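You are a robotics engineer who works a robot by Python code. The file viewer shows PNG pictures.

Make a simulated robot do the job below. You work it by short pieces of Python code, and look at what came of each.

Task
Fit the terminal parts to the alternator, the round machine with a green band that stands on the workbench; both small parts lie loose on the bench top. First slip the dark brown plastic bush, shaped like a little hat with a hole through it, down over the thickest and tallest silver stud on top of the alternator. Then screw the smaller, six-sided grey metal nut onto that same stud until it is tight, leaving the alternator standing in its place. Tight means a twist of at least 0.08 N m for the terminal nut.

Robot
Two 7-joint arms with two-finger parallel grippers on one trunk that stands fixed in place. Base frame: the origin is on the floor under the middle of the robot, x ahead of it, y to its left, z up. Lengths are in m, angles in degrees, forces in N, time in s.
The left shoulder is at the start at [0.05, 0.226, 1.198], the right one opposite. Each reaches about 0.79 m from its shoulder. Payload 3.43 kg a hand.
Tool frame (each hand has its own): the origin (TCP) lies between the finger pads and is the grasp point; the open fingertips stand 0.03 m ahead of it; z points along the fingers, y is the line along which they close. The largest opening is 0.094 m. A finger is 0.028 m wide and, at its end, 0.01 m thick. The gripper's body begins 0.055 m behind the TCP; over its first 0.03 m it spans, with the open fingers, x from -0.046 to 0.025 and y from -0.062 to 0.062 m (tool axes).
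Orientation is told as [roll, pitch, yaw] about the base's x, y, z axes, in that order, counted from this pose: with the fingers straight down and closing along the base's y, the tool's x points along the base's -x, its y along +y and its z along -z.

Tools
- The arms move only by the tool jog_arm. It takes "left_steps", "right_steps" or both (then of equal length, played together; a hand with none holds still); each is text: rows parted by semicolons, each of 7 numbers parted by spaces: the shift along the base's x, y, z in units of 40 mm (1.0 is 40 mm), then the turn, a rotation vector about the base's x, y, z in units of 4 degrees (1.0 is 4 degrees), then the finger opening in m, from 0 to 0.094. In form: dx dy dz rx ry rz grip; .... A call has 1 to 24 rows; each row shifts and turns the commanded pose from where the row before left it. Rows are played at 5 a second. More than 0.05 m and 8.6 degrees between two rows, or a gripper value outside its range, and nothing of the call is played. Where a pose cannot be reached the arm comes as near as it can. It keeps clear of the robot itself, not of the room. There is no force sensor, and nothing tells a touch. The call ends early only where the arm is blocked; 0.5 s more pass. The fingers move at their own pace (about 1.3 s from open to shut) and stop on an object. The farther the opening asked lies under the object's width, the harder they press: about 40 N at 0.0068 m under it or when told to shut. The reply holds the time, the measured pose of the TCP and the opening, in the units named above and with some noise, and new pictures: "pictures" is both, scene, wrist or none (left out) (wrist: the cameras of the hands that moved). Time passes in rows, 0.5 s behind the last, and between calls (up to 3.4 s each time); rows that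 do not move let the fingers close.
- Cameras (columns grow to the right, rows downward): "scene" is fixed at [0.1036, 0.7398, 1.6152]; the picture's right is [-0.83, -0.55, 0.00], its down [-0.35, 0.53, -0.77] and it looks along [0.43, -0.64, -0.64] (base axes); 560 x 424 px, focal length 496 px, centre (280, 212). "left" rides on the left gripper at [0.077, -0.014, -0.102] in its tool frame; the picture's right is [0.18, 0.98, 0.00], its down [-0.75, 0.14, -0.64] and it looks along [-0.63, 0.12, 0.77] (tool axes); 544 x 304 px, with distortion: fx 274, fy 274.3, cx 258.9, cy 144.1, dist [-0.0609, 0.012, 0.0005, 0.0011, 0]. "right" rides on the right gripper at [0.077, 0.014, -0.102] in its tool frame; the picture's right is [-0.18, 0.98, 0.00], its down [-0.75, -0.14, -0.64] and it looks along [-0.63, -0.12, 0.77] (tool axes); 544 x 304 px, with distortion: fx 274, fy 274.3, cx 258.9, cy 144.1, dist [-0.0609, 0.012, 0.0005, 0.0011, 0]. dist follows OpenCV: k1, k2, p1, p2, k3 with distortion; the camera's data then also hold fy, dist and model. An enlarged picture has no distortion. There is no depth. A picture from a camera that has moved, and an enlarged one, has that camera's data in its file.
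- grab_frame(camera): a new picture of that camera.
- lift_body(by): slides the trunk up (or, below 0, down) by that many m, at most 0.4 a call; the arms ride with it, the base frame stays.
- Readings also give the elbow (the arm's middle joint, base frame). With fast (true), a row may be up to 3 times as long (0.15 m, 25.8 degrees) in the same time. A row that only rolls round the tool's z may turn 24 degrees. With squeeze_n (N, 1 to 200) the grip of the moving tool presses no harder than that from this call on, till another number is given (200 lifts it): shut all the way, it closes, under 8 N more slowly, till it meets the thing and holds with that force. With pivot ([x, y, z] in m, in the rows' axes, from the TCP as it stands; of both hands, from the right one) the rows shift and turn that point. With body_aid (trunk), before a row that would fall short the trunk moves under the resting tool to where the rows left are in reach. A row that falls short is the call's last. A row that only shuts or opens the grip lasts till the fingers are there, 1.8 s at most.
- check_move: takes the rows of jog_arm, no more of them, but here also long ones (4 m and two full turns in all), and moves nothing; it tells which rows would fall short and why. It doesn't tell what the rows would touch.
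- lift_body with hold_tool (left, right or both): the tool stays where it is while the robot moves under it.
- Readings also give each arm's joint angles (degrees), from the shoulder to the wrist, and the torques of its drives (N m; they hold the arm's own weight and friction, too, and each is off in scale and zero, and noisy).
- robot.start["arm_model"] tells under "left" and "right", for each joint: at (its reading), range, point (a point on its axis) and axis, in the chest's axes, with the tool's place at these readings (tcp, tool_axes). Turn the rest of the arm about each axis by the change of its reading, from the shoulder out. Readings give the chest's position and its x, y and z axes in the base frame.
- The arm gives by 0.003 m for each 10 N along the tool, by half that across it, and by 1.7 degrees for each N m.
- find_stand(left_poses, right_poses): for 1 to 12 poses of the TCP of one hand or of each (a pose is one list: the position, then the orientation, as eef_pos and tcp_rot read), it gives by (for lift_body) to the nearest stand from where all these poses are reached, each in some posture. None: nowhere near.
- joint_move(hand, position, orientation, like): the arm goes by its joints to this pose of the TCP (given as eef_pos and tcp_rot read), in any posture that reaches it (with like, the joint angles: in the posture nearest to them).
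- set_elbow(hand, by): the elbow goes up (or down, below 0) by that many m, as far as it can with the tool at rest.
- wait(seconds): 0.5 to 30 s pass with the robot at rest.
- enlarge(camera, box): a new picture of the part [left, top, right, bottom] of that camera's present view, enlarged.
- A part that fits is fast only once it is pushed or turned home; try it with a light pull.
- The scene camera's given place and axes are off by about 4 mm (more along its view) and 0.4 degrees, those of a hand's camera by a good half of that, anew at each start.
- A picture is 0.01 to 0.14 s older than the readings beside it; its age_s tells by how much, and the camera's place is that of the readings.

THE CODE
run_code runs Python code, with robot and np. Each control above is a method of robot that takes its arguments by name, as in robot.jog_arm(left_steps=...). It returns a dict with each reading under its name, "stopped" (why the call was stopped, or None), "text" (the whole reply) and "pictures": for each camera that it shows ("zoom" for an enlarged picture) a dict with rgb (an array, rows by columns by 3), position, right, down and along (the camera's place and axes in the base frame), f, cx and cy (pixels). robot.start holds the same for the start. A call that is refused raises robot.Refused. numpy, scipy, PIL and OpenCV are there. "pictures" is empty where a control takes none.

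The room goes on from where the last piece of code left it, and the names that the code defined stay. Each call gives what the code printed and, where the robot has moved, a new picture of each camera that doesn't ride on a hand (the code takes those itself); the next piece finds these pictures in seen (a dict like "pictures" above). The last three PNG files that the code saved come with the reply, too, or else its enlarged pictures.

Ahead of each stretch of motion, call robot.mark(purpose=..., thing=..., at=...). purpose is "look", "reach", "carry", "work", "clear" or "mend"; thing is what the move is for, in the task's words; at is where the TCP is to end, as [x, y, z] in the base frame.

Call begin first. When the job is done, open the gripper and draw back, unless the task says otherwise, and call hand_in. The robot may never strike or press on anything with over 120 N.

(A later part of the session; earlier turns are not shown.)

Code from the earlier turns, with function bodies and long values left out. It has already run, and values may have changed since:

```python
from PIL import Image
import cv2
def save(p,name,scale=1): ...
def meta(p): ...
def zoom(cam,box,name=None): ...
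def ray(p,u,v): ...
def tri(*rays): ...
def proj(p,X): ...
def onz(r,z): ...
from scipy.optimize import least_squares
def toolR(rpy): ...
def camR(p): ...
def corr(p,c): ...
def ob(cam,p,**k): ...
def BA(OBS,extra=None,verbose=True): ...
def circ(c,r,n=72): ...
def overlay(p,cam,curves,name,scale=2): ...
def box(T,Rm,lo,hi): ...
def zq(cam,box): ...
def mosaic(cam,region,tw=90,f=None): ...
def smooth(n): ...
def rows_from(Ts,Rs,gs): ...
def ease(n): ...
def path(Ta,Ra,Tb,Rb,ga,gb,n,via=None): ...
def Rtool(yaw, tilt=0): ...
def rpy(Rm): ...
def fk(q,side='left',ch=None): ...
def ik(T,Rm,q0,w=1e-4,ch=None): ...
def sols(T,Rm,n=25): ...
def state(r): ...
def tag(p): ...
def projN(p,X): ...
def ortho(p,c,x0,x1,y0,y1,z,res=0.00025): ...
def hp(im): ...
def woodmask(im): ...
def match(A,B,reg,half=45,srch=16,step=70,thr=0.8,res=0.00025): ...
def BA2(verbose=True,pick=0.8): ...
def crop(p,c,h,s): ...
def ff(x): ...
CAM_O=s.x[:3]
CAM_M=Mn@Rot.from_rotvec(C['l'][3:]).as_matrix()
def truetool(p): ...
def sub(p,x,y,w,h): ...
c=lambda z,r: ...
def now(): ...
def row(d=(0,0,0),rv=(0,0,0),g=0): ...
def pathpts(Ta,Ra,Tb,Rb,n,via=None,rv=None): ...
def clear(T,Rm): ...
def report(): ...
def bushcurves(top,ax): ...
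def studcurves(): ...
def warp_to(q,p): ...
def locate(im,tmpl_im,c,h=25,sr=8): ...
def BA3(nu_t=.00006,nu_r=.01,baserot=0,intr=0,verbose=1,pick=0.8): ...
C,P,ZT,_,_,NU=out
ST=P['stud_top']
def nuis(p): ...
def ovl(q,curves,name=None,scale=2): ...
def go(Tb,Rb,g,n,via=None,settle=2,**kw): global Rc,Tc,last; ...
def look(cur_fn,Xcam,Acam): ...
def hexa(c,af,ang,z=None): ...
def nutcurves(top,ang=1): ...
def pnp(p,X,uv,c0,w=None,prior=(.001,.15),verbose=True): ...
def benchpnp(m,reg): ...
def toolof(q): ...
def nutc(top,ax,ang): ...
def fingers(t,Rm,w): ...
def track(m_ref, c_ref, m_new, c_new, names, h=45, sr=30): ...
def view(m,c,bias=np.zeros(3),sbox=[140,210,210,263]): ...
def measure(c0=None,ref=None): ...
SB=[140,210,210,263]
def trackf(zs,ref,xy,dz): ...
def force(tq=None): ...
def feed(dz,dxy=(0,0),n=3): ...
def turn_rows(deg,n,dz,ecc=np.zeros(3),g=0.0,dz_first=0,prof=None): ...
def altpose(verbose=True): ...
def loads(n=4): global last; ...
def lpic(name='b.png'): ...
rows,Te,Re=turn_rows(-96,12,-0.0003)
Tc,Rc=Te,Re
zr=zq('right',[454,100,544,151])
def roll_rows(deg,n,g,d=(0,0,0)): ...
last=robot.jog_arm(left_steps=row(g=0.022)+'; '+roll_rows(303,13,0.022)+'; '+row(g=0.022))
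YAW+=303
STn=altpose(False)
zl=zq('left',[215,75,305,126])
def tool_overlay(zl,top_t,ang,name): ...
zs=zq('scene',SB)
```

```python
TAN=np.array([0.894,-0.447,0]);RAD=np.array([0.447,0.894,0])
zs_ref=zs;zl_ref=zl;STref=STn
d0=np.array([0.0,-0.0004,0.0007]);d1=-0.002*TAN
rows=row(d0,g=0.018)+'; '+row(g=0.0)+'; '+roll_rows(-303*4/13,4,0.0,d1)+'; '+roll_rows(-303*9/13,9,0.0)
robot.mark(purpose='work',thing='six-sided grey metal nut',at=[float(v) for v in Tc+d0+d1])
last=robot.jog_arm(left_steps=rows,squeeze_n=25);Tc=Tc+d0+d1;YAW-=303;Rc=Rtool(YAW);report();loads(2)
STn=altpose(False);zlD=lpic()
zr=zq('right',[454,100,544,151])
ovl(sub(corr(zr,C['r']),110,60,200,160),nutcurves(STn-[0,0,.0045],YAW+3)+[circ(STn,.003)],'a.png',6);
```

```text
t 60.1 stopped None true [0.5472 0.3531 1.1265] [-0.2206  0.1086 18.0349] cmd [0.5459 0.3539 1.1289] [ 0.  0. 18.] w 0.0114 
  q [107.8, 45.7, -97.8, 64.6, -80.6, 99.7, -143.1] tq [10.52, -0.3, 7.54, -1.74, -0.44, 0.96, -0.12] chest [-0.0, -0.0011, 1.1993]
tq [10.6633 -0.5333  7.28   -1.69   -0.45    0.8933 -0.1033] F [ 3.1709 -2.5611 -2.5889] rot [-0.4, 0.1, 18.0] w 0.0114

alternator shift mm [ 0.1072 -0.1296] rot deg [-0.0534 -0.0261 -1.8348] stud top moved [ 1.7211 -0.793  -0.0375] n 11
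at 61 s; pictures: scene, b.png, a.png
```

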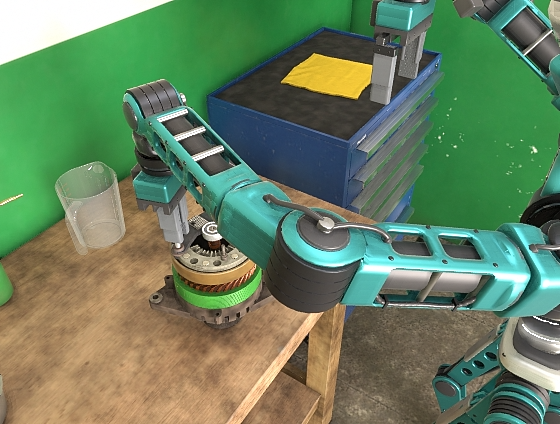

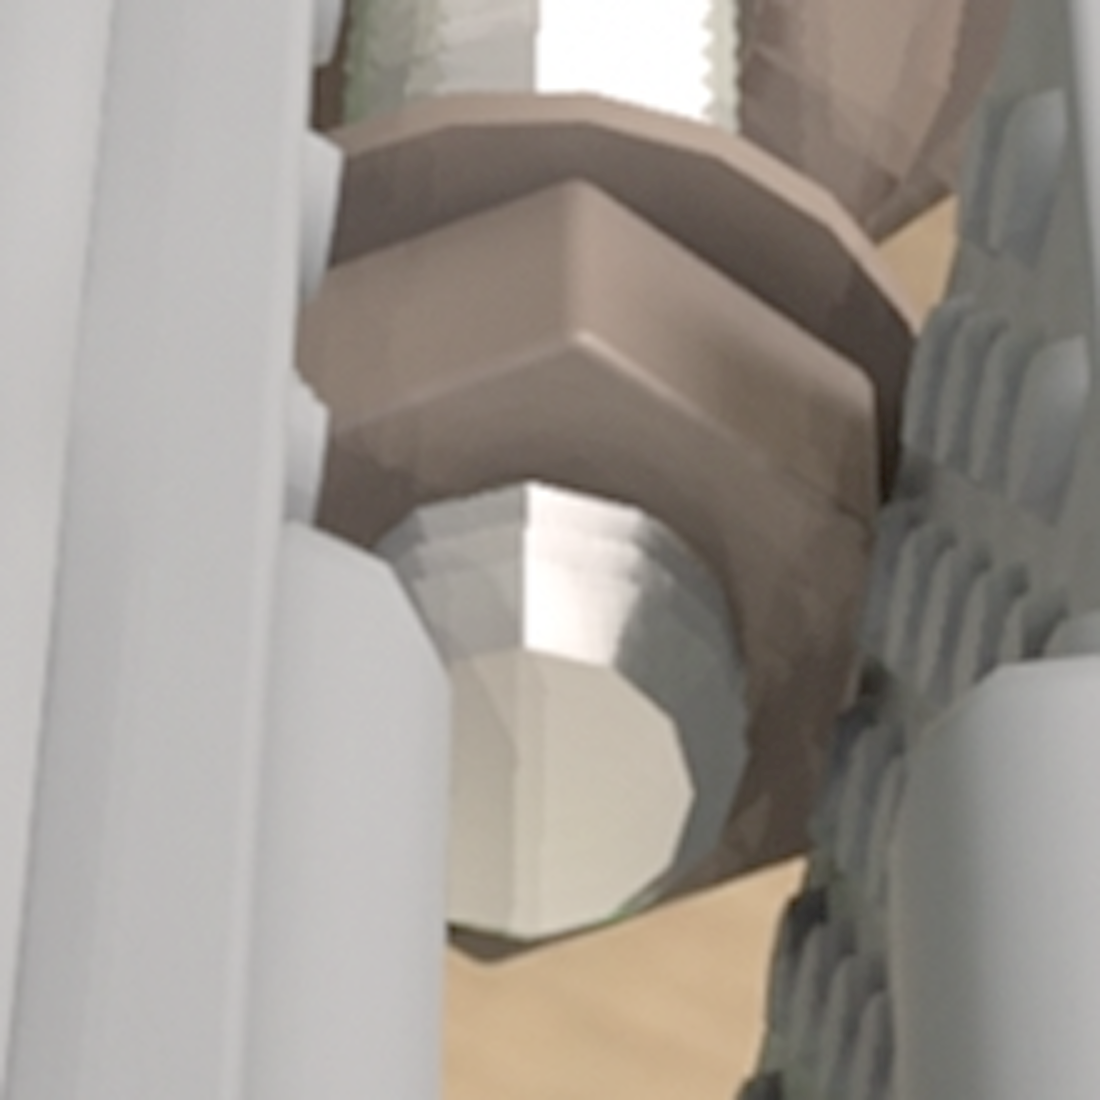

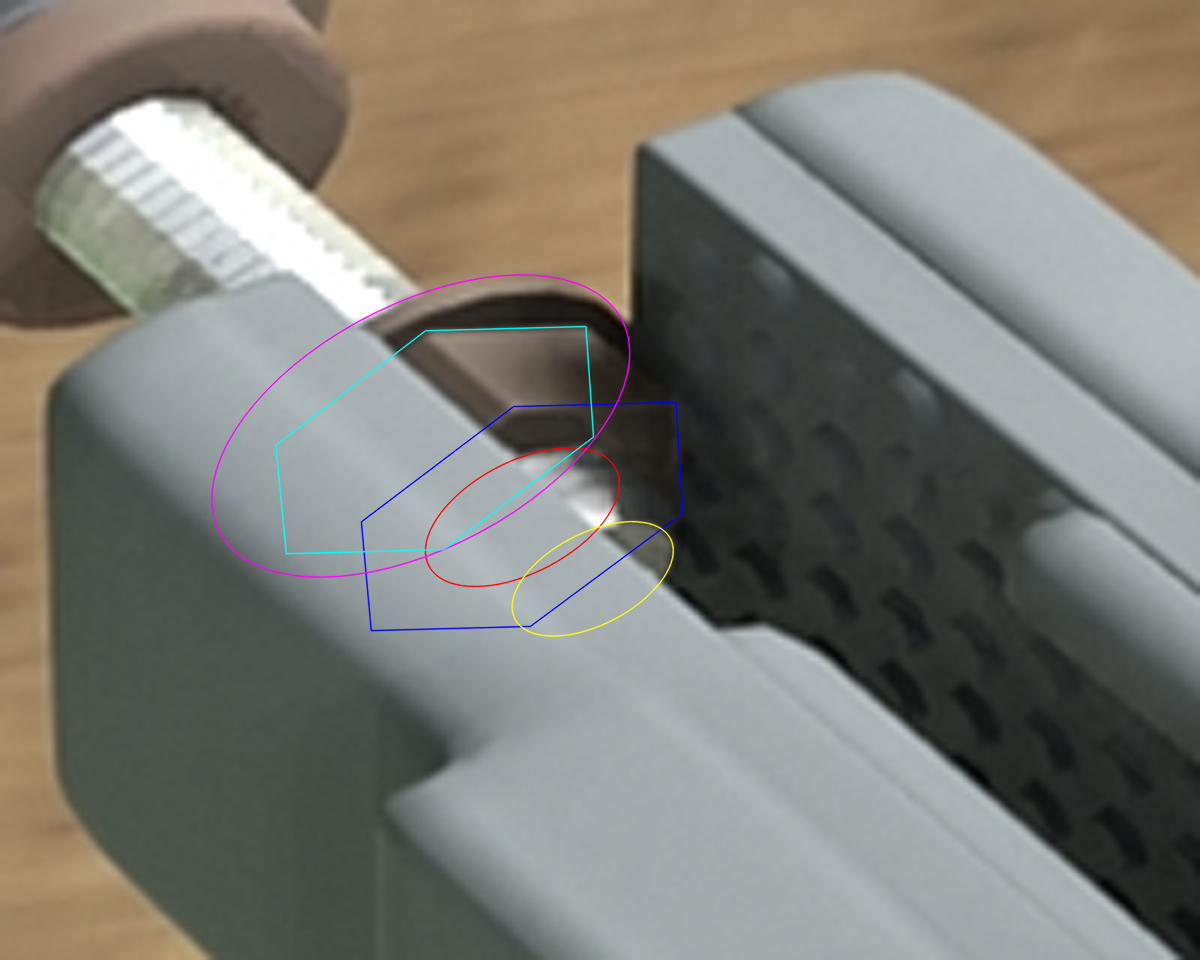

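```python
F_=np.diag([-1.,1,-1])
def toolcam(zl):
    q=dict(zl);q['position']=CAM_O;q['right'],q['down'],q['along']=CAM_M.T;return q
qsr=corr(zs_ref,C['s']);Rr=Rtool(321.2);Nref=STref-[0,0,.0034]
def fref(x):
    T_=Nref-Rr@x;w=0.0227/2+.00085
    a=projN(qsr,T_+Rr@np.array([.0135,w,.0295]))-[190+222/5,100+812/5];b=projN(qsr,T_+Rr@np.array([.0135,-w,.0295]))-[190+860/5,100+682/5]
    c=projN(toolcam(zl_ref),x)-[762/3,520/3];return np.r_[a,b,c*2]
s=least_squares(fref,[0,0,.025],x_scale=.001);REL0=s.x;print(REL0*1000,s.fun)
def find(im,ref,c,h,guess=(0,0),sr=14):
    ex,ey=int(round(guess[0])),int(round(guess[1]))
    x,y=c;hx,hy=h
    a=ref[y-hy:y+hy,x-hx:x+hx].astype(np.float32).mean(2);b=im[y+ey-hy-sr:y+ey+hy+sr,x+ex-hx-sr:x+ex+hx+sr].astype(np.float32).mean(2)
    cc=cv2.matchTemplate(b,a,cv2.TM_CCOEFF_NORMED);j,i=np.unravel_index(cc.argmax(),cc.shape);i=min(max(i,1),2*sr-1);j=min(max(j,1),2*sr-1)
    return np.array([ex+i-sr+0.5*(cc[j,i-1]-cc[j,i+1])/(cc[j,i-1]-2*cc[j,i]+cc[j,i+1]),ey+j-sr+0.5*(cc[j-1,i]-cc[j+1,i])/(cc[j-1,i]-2*cc[j,i]+cc[j+1,i])]),cc[j,i]
def regrip_check(depth_guess,show=True):
    zs=zq('scene',SB);zl=zq('left',[215,75,305,126])
    stud,c0=find(zs['rgb'],zs_ref['rgb'],(282,167),(19,13),sr=16)
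    # stud top shift, taken along the alternator's circle
    Jt=(projN(qsr,STref+TAN*.001)-projN(qsr,STref));Jr=(projN(qsr,STref+RAD*.001)-projN(qsr,STref))
    tr=np.linalg.solve(np.c_[Jt,Jr],stud);Sn=STref+(tr[0]*TAN+tr[1]*RAD)*.001
    g=projN(qsr,Sn-[0,0,depth_guess])-projN(qsr,Nref)
    nut,c1=find(zs['rgb'],zs_ref['rgb'],(291,214),(30,14),g,sr=9)
    dd=np.linspace(0,.03,3001);pp=projN(qsr,Sn-np.outer(dd,[0,0,1]))-projN(qsr,Nref);depth=dd[np.argmin(np.abs(pp[:,1]-nut[1]))]
    fin,c2=find(zs['rgb'],zs_ref['rgb'],(222,150),(14,18),g,sr=16)
    nl,c3=find(zl['rgb'],zl_ref['rgb'],(258,100),(55,30),sr=28)
    Fp=Nref-Rr@REL0+Rr@np.array([.0135,.0113,.016]);Nn=Sn-[0,0,depth]
    def f(x):
        return np.r_[(projN(qsr,Fp+(Nn-Nref)-Rr@(x-REL0))-projN(qsr,Fp)-fin)*2,projN(toolcam(zl),x)-projN(toolcam(zl),REL0)-nl]
    s=least_squares(f,REL0,x_scale=.001)
    ang=-np.degrees(((Sn-ST)@TAN)/0.0604)
    print('depth %.2f  nut in tool'%(depth*1000),np.round(s.x*1000,2),'housing %.2f deg radial %.2f'%(ang,(Sn-ST)@RAD*1000),'cc',np.round([c0,c1,c2,c3],2),'res',np.round(s.fun,1))
    if show:
        a=ovl(sub(corr(zs,C['s']),190,120,200,260),nutcurves(Nn,YAW),None,3)
        b=ovl(toolcam(zl),[c@F_ for c in nutcurves(F_@s.x,0)],None,2)[:,200:900]
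        o=np.zeros((780,1300,3),np.uint8);o[:,:600]=a;o[:b.shape[0],600:]=b;Image.fromarray(o).save('a.png')
    return depth,s.x,Sn,min(c0,c1,c2,c3)
def back(d,deg=302):
    global Tc,Rc,YAW,last
    robot.mark(purpose='work',thing='six-sided grey metal nut',at=[float(v) for v in Tc+d])
    last=robot.jog_arm(left_steps=row(g=0.022)+'; '+roll_rows(deg,13,0.022,d));Tc=Tc+d;YAW+=deg;Rc=Rtool(YAW)
    print('back: t',last['t'],last['stopped'],'w',last['left_width'],'j7',last['left_joint angles'][-1],last['left_joint torques'][-3:])
back(0.001*TAN+[0,0,-0.001],302)
DEP,REL,Sn,cc=regrip_check(0.00445)
```

```text
[-0.0958 -0.456  23.4611] [-1.5786 -0.0444 -1.7145 -0.5193  0.6948  0.3887]
back: t 64.7 None w 0.0223 j7 157.2 [0.0, 0.0, 0.04]
depth 4.50  nut in tool [ 0.22 -0.7  23.97] housing -1.82 deg radial -0.01 cc [0.97 0.98 0.99 1.  ] res [ 1.   0.1 -0.9 -0.4]
at 65 s; pictures: scene, a.png
```

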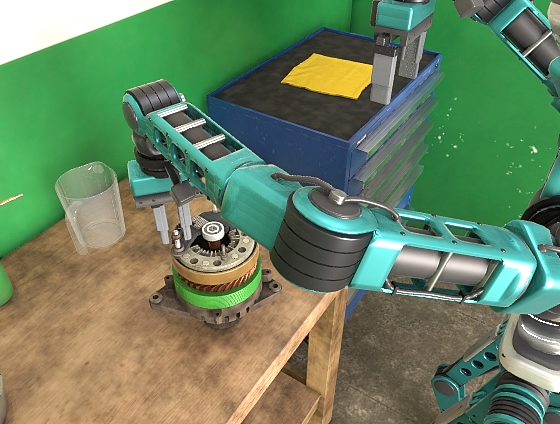

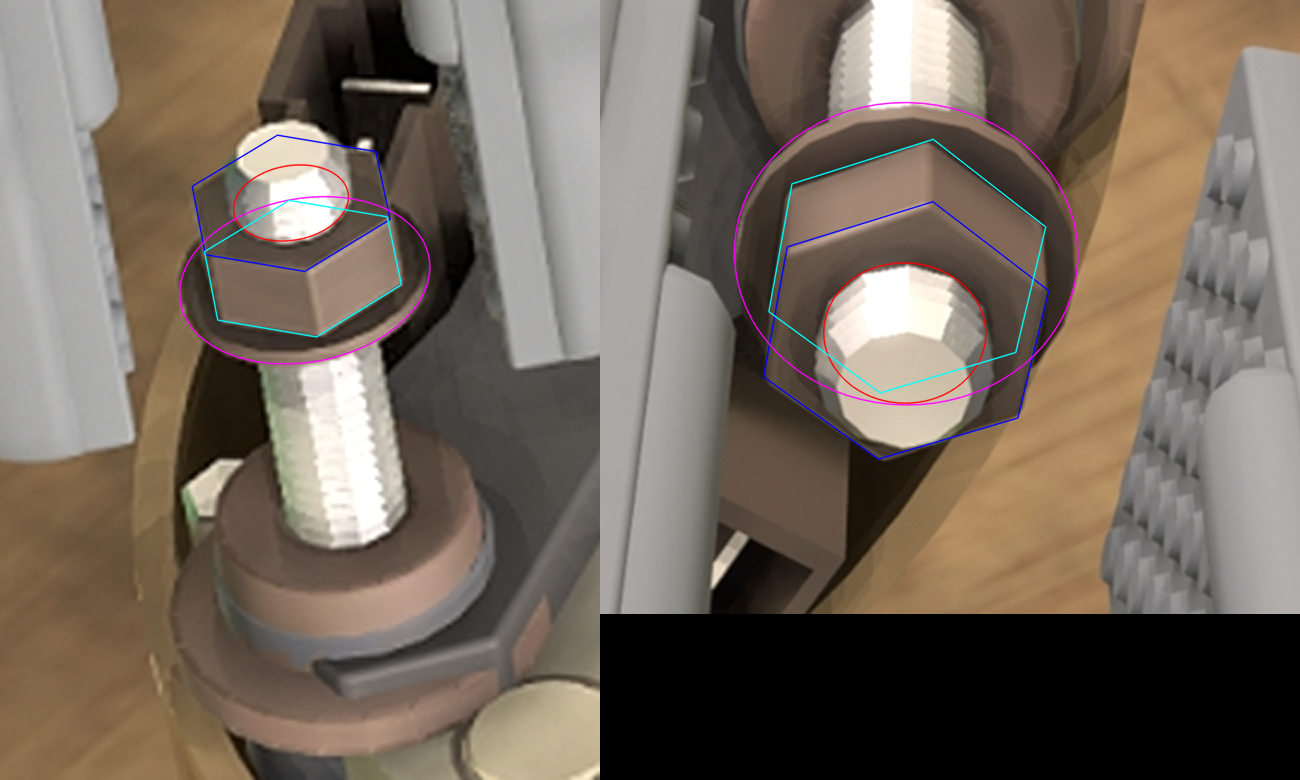

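```python
RELT=np.array([0.0003,0,0.0246]);LOG=[]
def stroke(deg=302,tshift=-0.001,feed=True,n=13,**kw):
    global Tc,Rc,YAW,last
    d0=Rc@((REL-RELT)*[0.7,0.7,0.8]);d0=np.clip(d0,-.0012,.0012)
    d1=tshift*TAN;dz=np.array([0,0,-0.00125*deg/360])
    k=min(4,n)
    rows=row(d0,g=0.018)+'; '+row(g=0.0)+'; '+roll_rows(-deg*k/n,k,0.0,d1+dz*k/n)+('; '+roll_rows(-deg*(n-k)/n,n-k,0.0,dz*(n-k)/n) if n>k else '')
    robot.mark(purpose='work',thing='six-sided grey metal nut',at=[float(v) for v in Tc+d0+d1+dz])
    last=robot.jog_arm(left_steps=rows,**kw);Tc=Tc+d0+d1+dz;YAW-=deg;Rc=Rtool(YAW)
    zl=zq('left',[215,75,305,126])
    a,ca=find(zl['rgb'],zlD['rgb'],(266,92),(22,20),sr=20)
    print('stroke: t',last['t'],last['stopped'],'w',last['left_width'],'j7',last['left_joint angles'][-1],'tq',last['left_joint torques'][-3:],'F',np.round(force(),1),'apex',np.round(a,1),round(float(ca),2))
    return zl,a,ca
def cycles(n,stop_depth=0.0232):
    global DEP,REL,Sn
    for i in range(n):
        if DEP>stop_depth: print('near the bush');break
        ang=-np.degrees(((Sn-ST)@TAN)/0.0604)
        ts=-0.001 if ang>-2.5 else -0.0015
        zl,a,ca=stroke(302,ts)
        if last['stopped'] or last['left_width']>0.0119 or last['left_width']<0.0108 or last['left_joint torques'][-1]<-0.18 or ca<0.8:
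            print('CHECK');lpic();return False
        back(0.001*TAN,302)
        d,REL,Sn,cc=regrip_check(DEP+0.00104);adv=d-DEP;DEP=d;LOG.append(d)
        if adv<0.0008 or cc<0.85 or np.abs(REL-RELT).max()>0.002: print('CHECK',adv);return False
    return True
cycles(3)
```

```text
stroke: t 68.7 None w 0.0116 j7 -142.9 tq [-0.19, 0.57, -0.1] F [ 2.3 -0.9 -0.2] apex [ 1.7 -7.1] 0.99
back: t 72.2 None w 0.0226 j7 158.0 [-0.02, 0.15, 0.02]
depth 5.49  nut in tool [ 0.73  0.15 25.09] housing -1.58 deg radial 0.00 cc [0.97 0.98 0.99 0.99] res [ 0.6  0.1 -0.5 -0.3]
stroke: t 76.3 None w 0.0112 j7 -143.4 tq [-0.06, 0.49, 0.0] F [ 2.  -0.3 -0.2] apex [ 11.4 -22.5] 0.9
back: t 79.9 None w 0.0226 j7 157.4 [-0.1, 0.0, 0.0]
depth 6.22  nut in tool [ 3.04 -1.61 22.67] housing 0.55 deg radial -0.03 cc [0.95 0.94 0.98 0.96] res [ 1.8  0.1 -1.5 -0.7]
CHECK 0.0007300000000000006
at 80 s; pictures: scene, a.png
```

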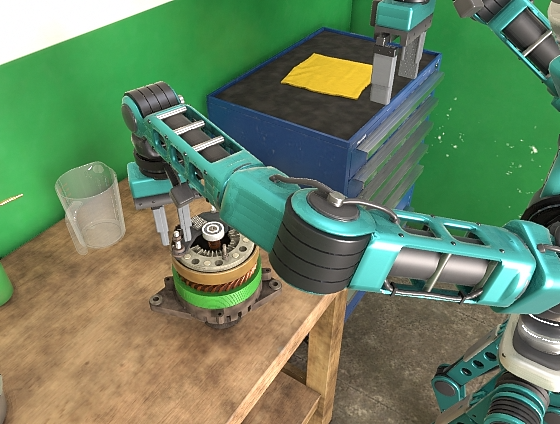

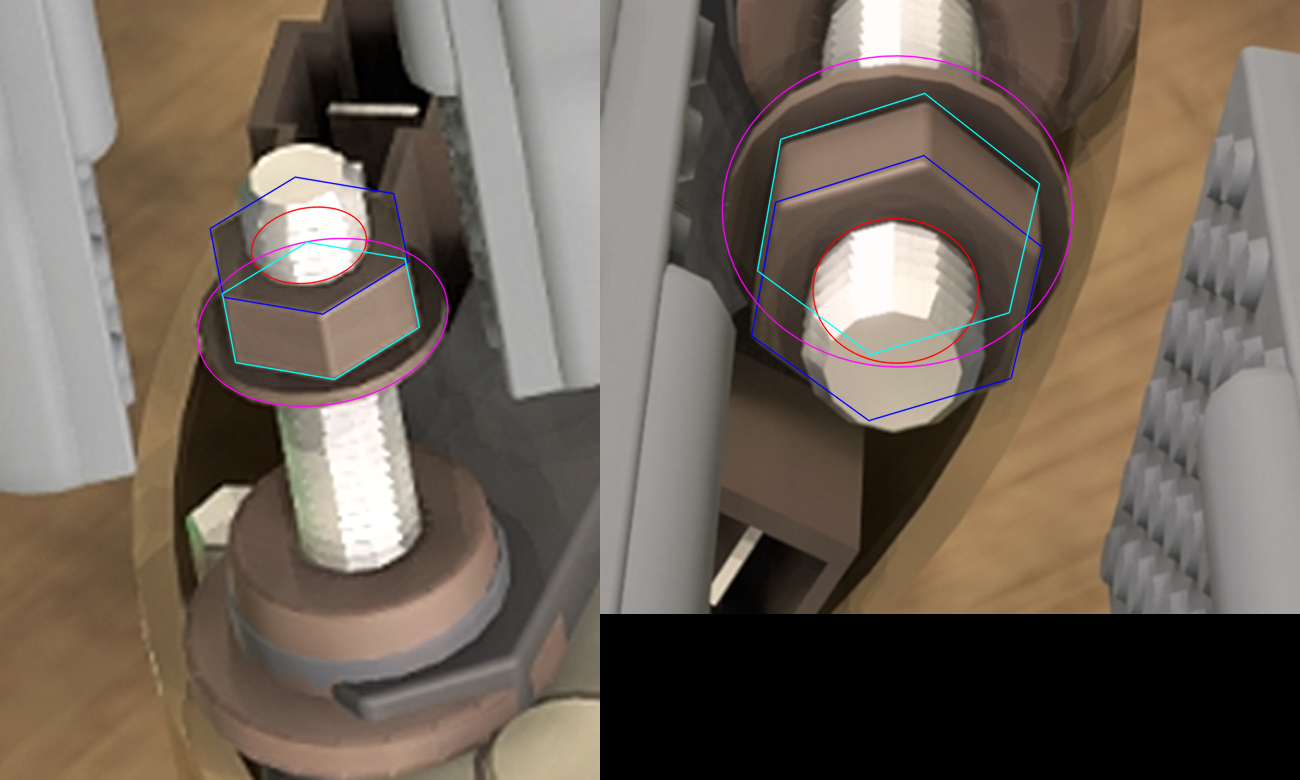

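```python
STn=altpose(False)
zs=zq('scene',SB);zl=zq('left',[215,75,305,126]);zr=zq('right',[454,100,544,151])
ims=[]
for z_,S_,dp,yw in ((zs_ref,STref,.0034,321),(zs,STn,.0065,YAW)):
    ims.append(ovl(sub(corr(z_,C['s']),235,145,110,130),nutcurves(S_-[0,0,dp],yw)+[circ(S_,.003)],None,7))
Image.fromarray(np.hstack(ims)).save('a.png')
ims=[]
for z_,x,dp in ((zl_ref,REL0+[-.0005,0,.0008],.0034),(zl,np.array([.0019,-.0014,.0246]),.0065)):
    ims.append(ovl(sub(toolcam(z_),160,10,200,230),[c@F_ for c in nutcurves(F_@x,0)+[circ(F_@x+[0,0,dp],.003)]],None,4))
Image.fromarray(np.hstack(ims)).save('b.png')
save(zr,'c.png',2)
```

```text
alternator shift mm [-0.009 -0.043] rot deg [-0.0134 -0.0021  0.53  ] stud top moved [-0.518   0.2532 -0.0117] n 11
at 80 s; pictures: a.png, b.png, c.png
```

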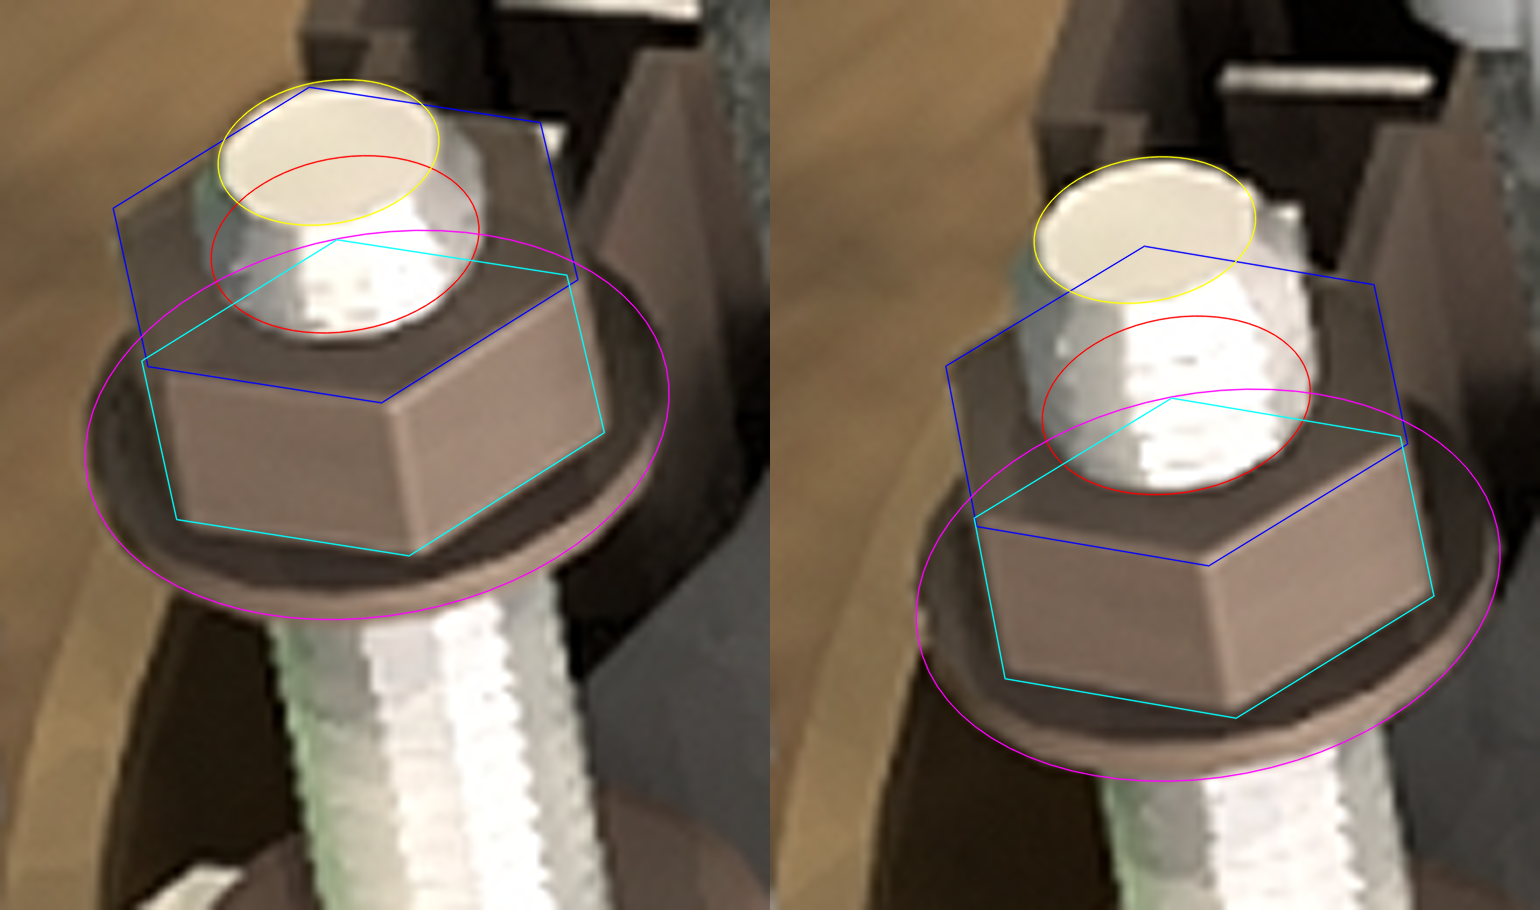

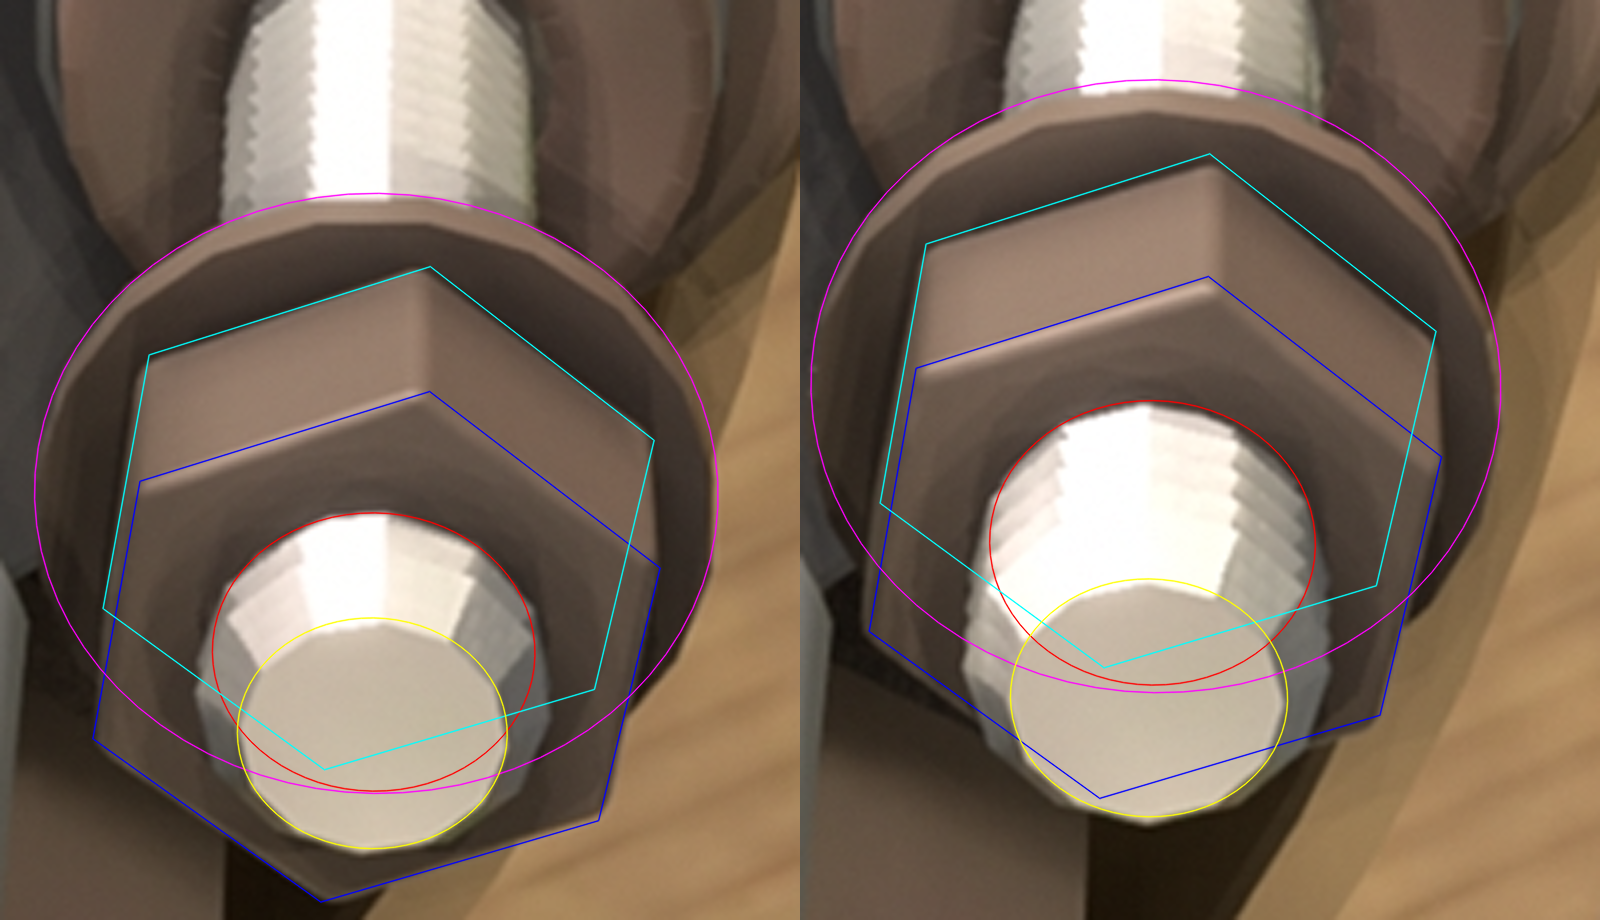

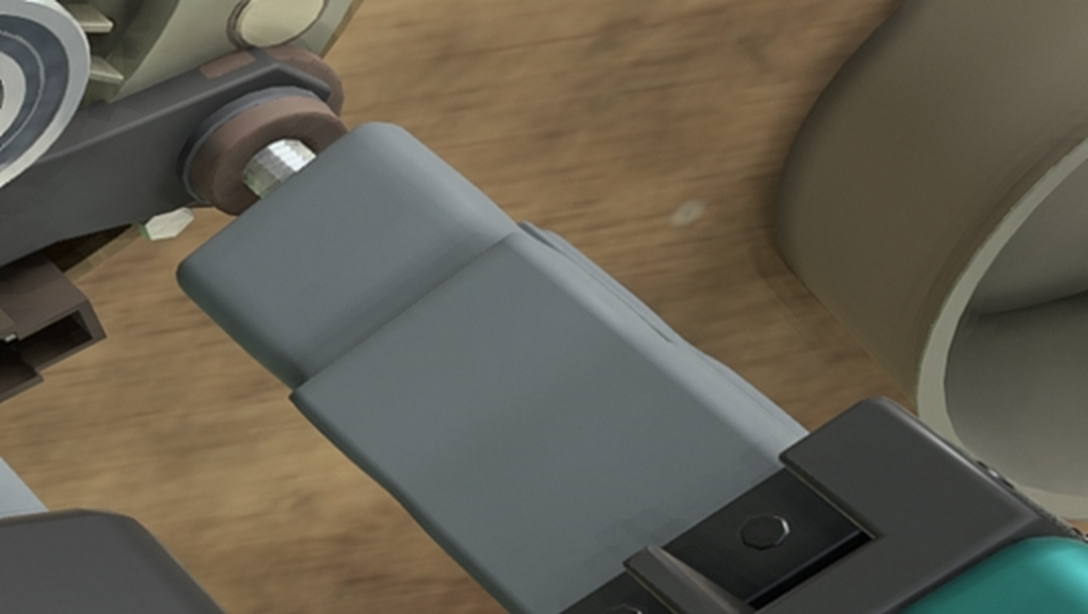

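```python
d0=Rc@np.array([0.0017,-0.0013,-0.0005])
robot.mark(purpose='work',thing='six-sided grey metal nut',at=[float(v) for v in Tc+d0])
last=robot.jog_arm(left_steps=row(d0,g=0.018)+'; '+row(g=0.0));Tc=Tc+d0;report()
zl0=lpic('a.png');STn=altpose(False)
last=robot.jog_arm(left_steps=roll_rows(-15,3,0.0));YAW-=15;Rc=Rtool(YAW);report();loads(2)
zl1_=lpic('b.png');STn=altpose(False)
zs=zq('scene',SB);ovl(sub(corr(zs,C['s']),220,140,140,140),nutcurves(STn-[0,0,.00615],YAW)+[circ(STn,.003)],'c.png',6);
```

```text
t 81.0 stopped None true [0.5437 0.3544 1.126 ] [  0.0908   0.0004 -40.1038] cmd [0.5442 0.3534 1.1264] [  0.   0. -40.] w 0.0113 
  q [115.7, 44.4, -112.6, 64.9, -72.0, 94.1, 157.4] tq [9.82, -2.32, 7.13, -2.11, 0.01, 0.04, -0.01] chest [0.0006, 0.0002, 1.1967]

alternator shift mm [-0.0089 -0.0271] rot deg [-0.0103 -0.0018  0.5654] stud top moved [-0.5501  0.2726 -0.0088] n 11
t 82.3 stopped None true [0.5449 0.3548 1.1254] [  0.3077  -0.2465 -54.7684] cmd [0.5442 0.3534 1.1264] [  0.   0. -55.] w 0.0121 
  q [115.0, 44.7, -111.1, 65.0, -72.9, 94.4, 142.9] tq [9.56, -1.94, 6.64, -1.12, 0.08, 1.07, -0.11] chest [0.0009, -0.0, 1.1967]
tq [ 9.42   -2.3333  6.5467 -1.3567  0.11    1.1233 -0.1267] F [ 4.8062 -0.4284 -0.1619] rot [0.1, -0.3, -54.8] w 0.0121

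alternator shift mm [0.0178 0.0169] rot deg [ 0.001  -0.0204 -1.069 ] stud top moved [ 0.9388 -0.4905  0.0106] n 12
at 83 s; pictures: scene, a.png, b.png, c.png
```

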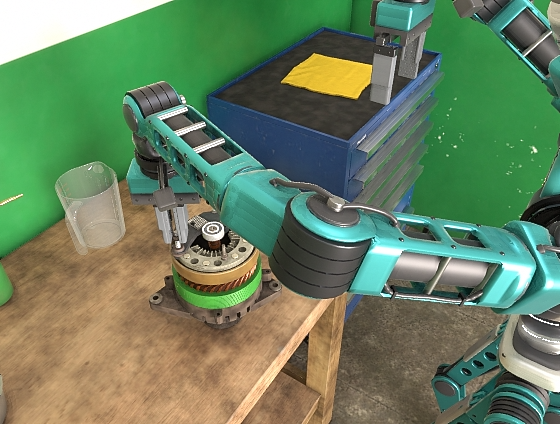

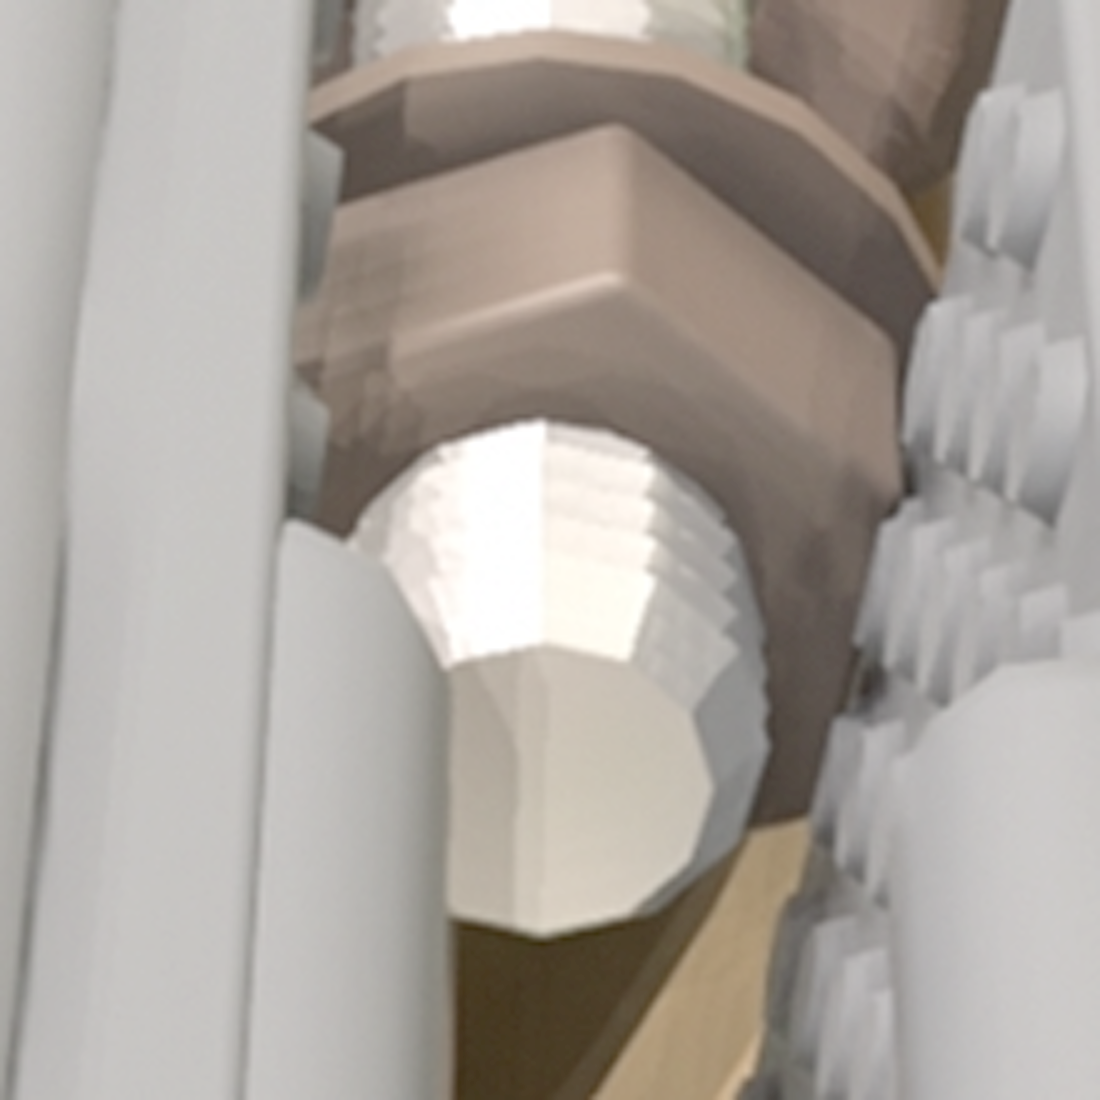

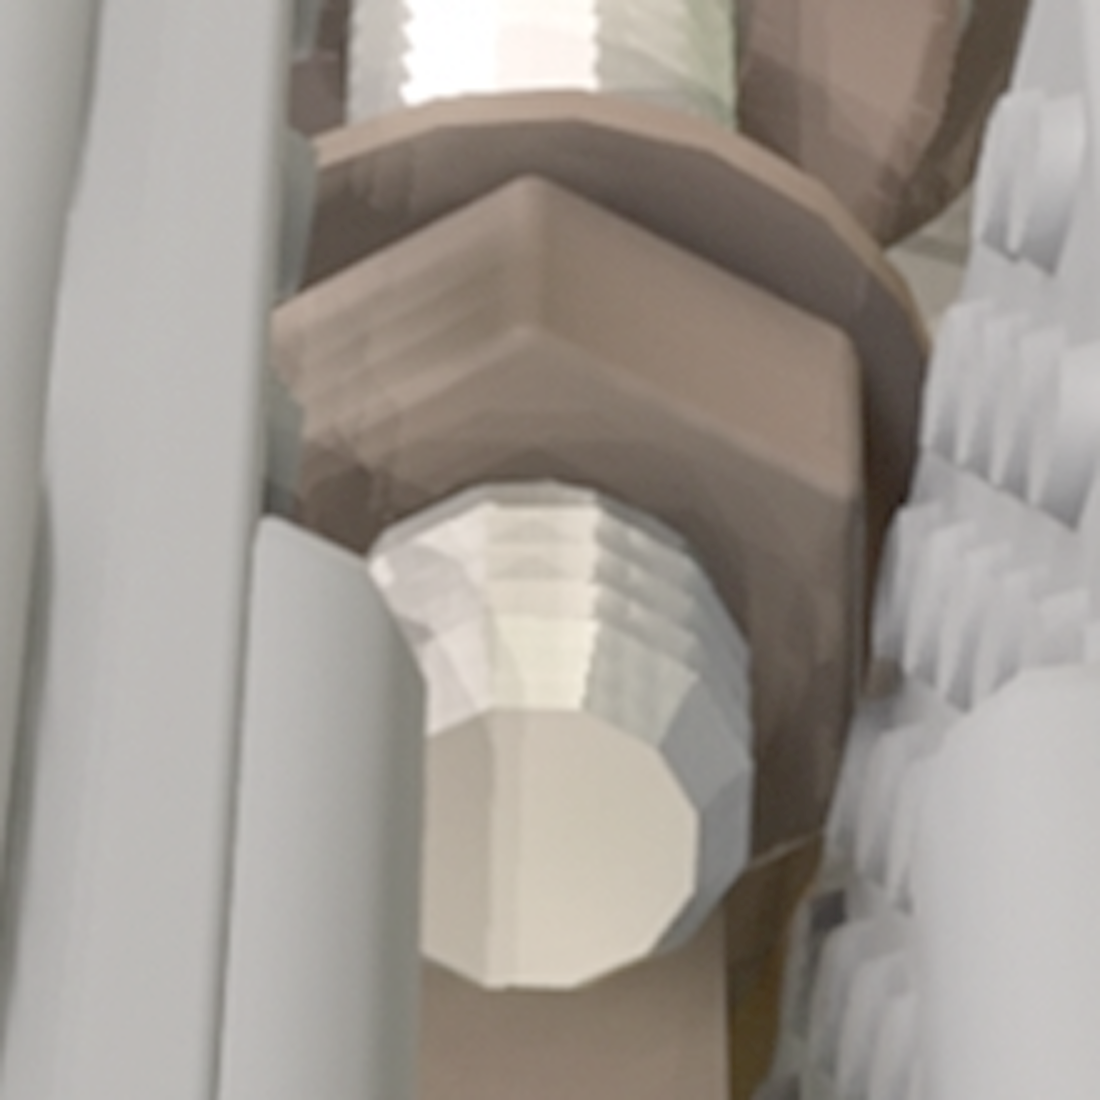

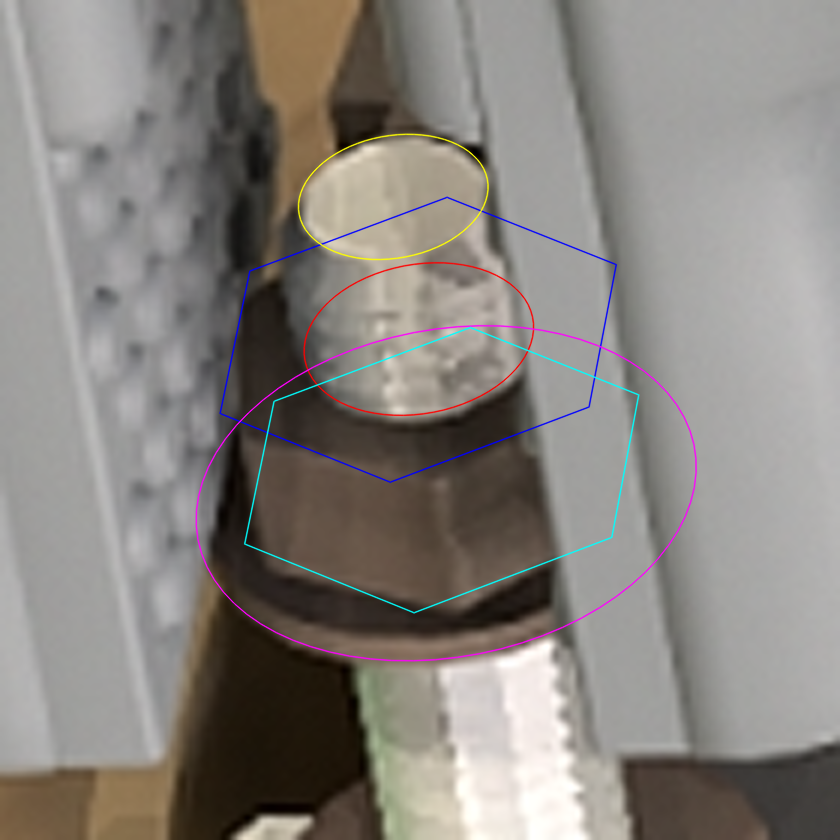

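```python
robot.mark(purpose='work',thing='six-sided grey metal nut',at=[float(v) for v in Tc])
last=robot.jog_arm(left_steps=row(g=0.0)+'; '+roll_rows(-10,4,0.0),squeeze_n=200);YAW-=10;Rc=Rtool(YAW);report();loads(4)
zl2_=lpic('b.png');STn=altpose(False)
zs=zq('scene',SB);ovl(sub(corr(zs,C['s']),220,130,140,140),nutcurves(STn-[0,0,.00615],318)+[circ(STn,.003)],'c.png',6);
```

```text
t 84.6 stopped None true [0.546  0.3547 1.1255] [  0.5234  -0.1567 -64.4009] cmd [0.5442 0.3534 1.1264] [  0.   0. -65.] w 0.0127 
  q [114.5, 44.8, -110.2, 64.9, -73.6, 94.7, 133.4] tq [9.59, -1.92, 6.16, -0.35, 0.38, 1.42, -0.22] chest [0.0012, 0.0001, 1.1967]
tq [ 9.352 -2.338  6.414 -0.642  0.368  1.446 -0.192] F [6.6823 0.426  0.0932] rot [0.3, -0.1, -64.5] w 0.0127

alternator shift mm [ 0.0269 -0.0399] rot deg [-0.0169 -0.0179 -1.833 ] stud top moved [ 1.6694 -0.8476 -0.0073] n 11
at 87 s; pictures: scene, b.png, c.png
```

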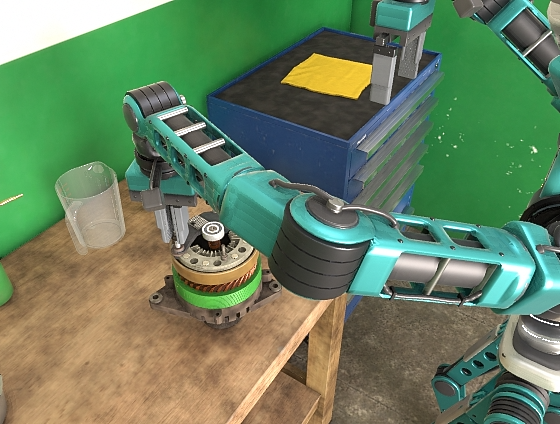

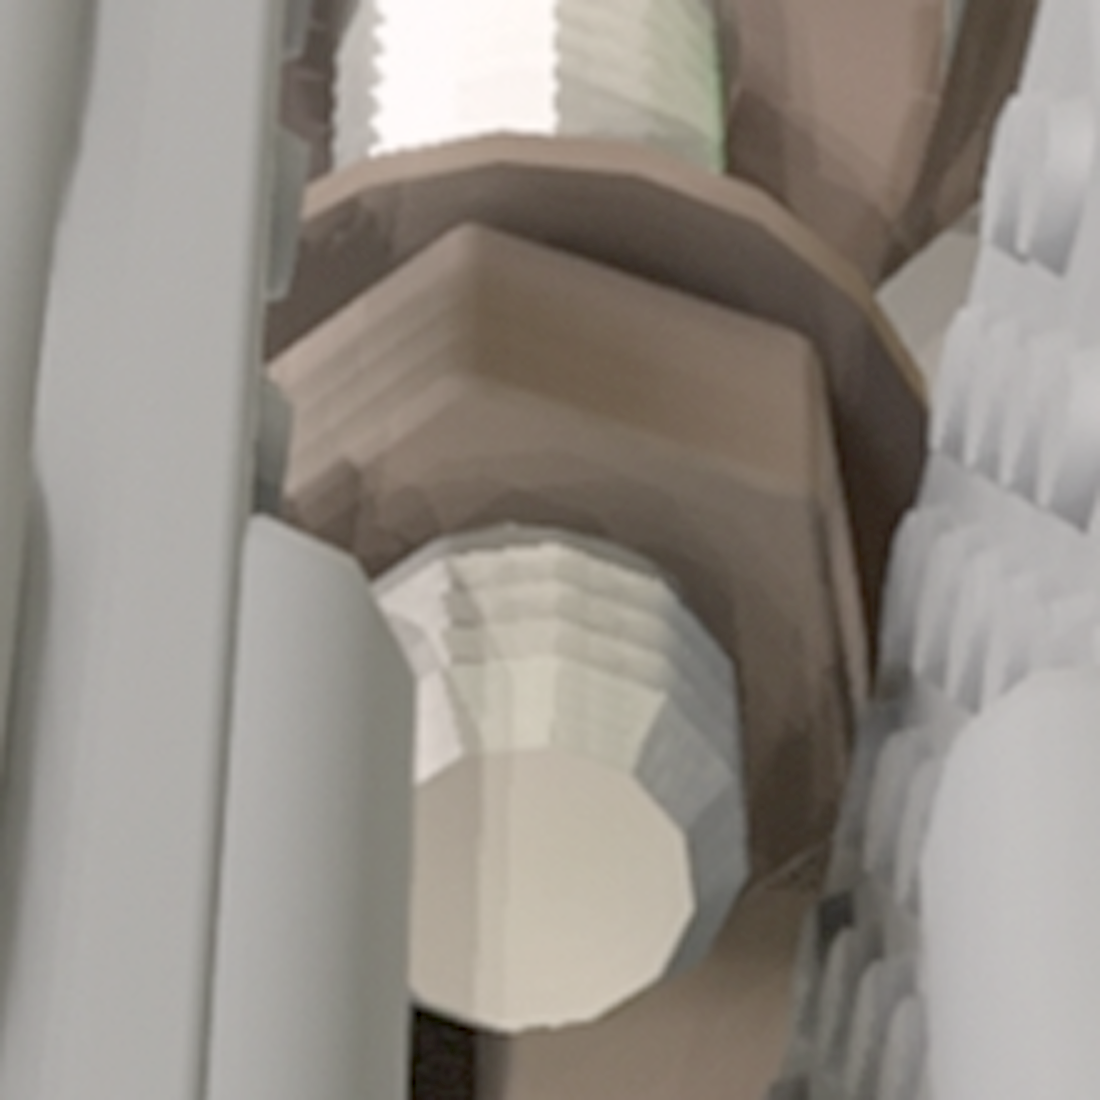

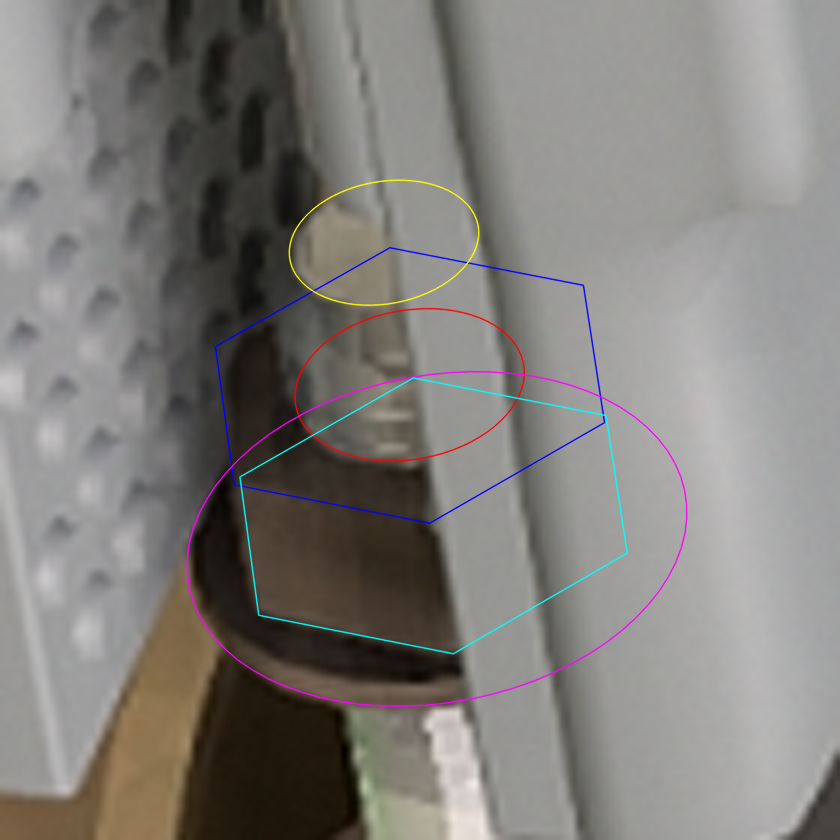

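```python
robot.mark(purpose='clear',thing='six-sided grey metal nut',at=[float(v) for v in Tc])
last=robot.jog_arm(left_steps=row(g=0.026));report();loads(2)
STn=altpose(False)
zl3_=zq('left',[215,75,305,126])
def flat(zl,x,dp):
    q=toolcam(zl);out=[]
    for z in (x[2],x[2]-dp):
        g=np.arange(-.009,.009,.00003);X,Y=np.meshgrid(g,g)
        G=np.stack([x[0]-Y,x[1]+X,np.full_like(X,z)],-1);uv=(projN(q,G)-.5).astype(np.float32)
        out.append(cv2.remap(np.asarray(zl['rgb']).astype(np.uint8),uv[...,0],uv[...,1],cv2.INTER_CUBIC))
    return out[0]
Image.fromarray(np.hstack([flat(z,np.array([0,0,.022]),0) for z in (zl0,zl2_,zl3_)])).save('a.png')
zs=zq('scene',SB);ovl(sub(corr(zs,C['s']),190,120,200,280),nutcurves(STn-[0,0,.00615],318)+[circ(STn,.003)],'b.png',4);
```

```text
t 87.3 stopped None true [0.5437 0.3538 1.125 ] [ -0.1064  -0.1695 -65.0033] cmd [0.5442 0.3534 1.1264] [  0.   0. -65.] w 0.0265 
  q [114.5, 44.9, -110.2, 64.9, -73.3, 95.1, 132.7] tq [10.05, -2.97, 7.06, -2.11, -0.01, 0.18, -0.03] chest [0.0008, 0.0001, 1.1967]
tq [ 9.9267 -2.8633  7.1067 -1.9167 -0.0267  0.1067  0.0033] F [ 0.1501  0.1392 -0.2248] rot [-0.2, -0.1, -65.0] w 0.0265

alternator shift mm [0.0488 0.1319] rot deg [ 0.0283 -0.0229 -1.658 ] stud top moved [ 1.5065 -0.7689  0.0373] n 10
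at 88 s; pictures: scene, a.png, b.png
```

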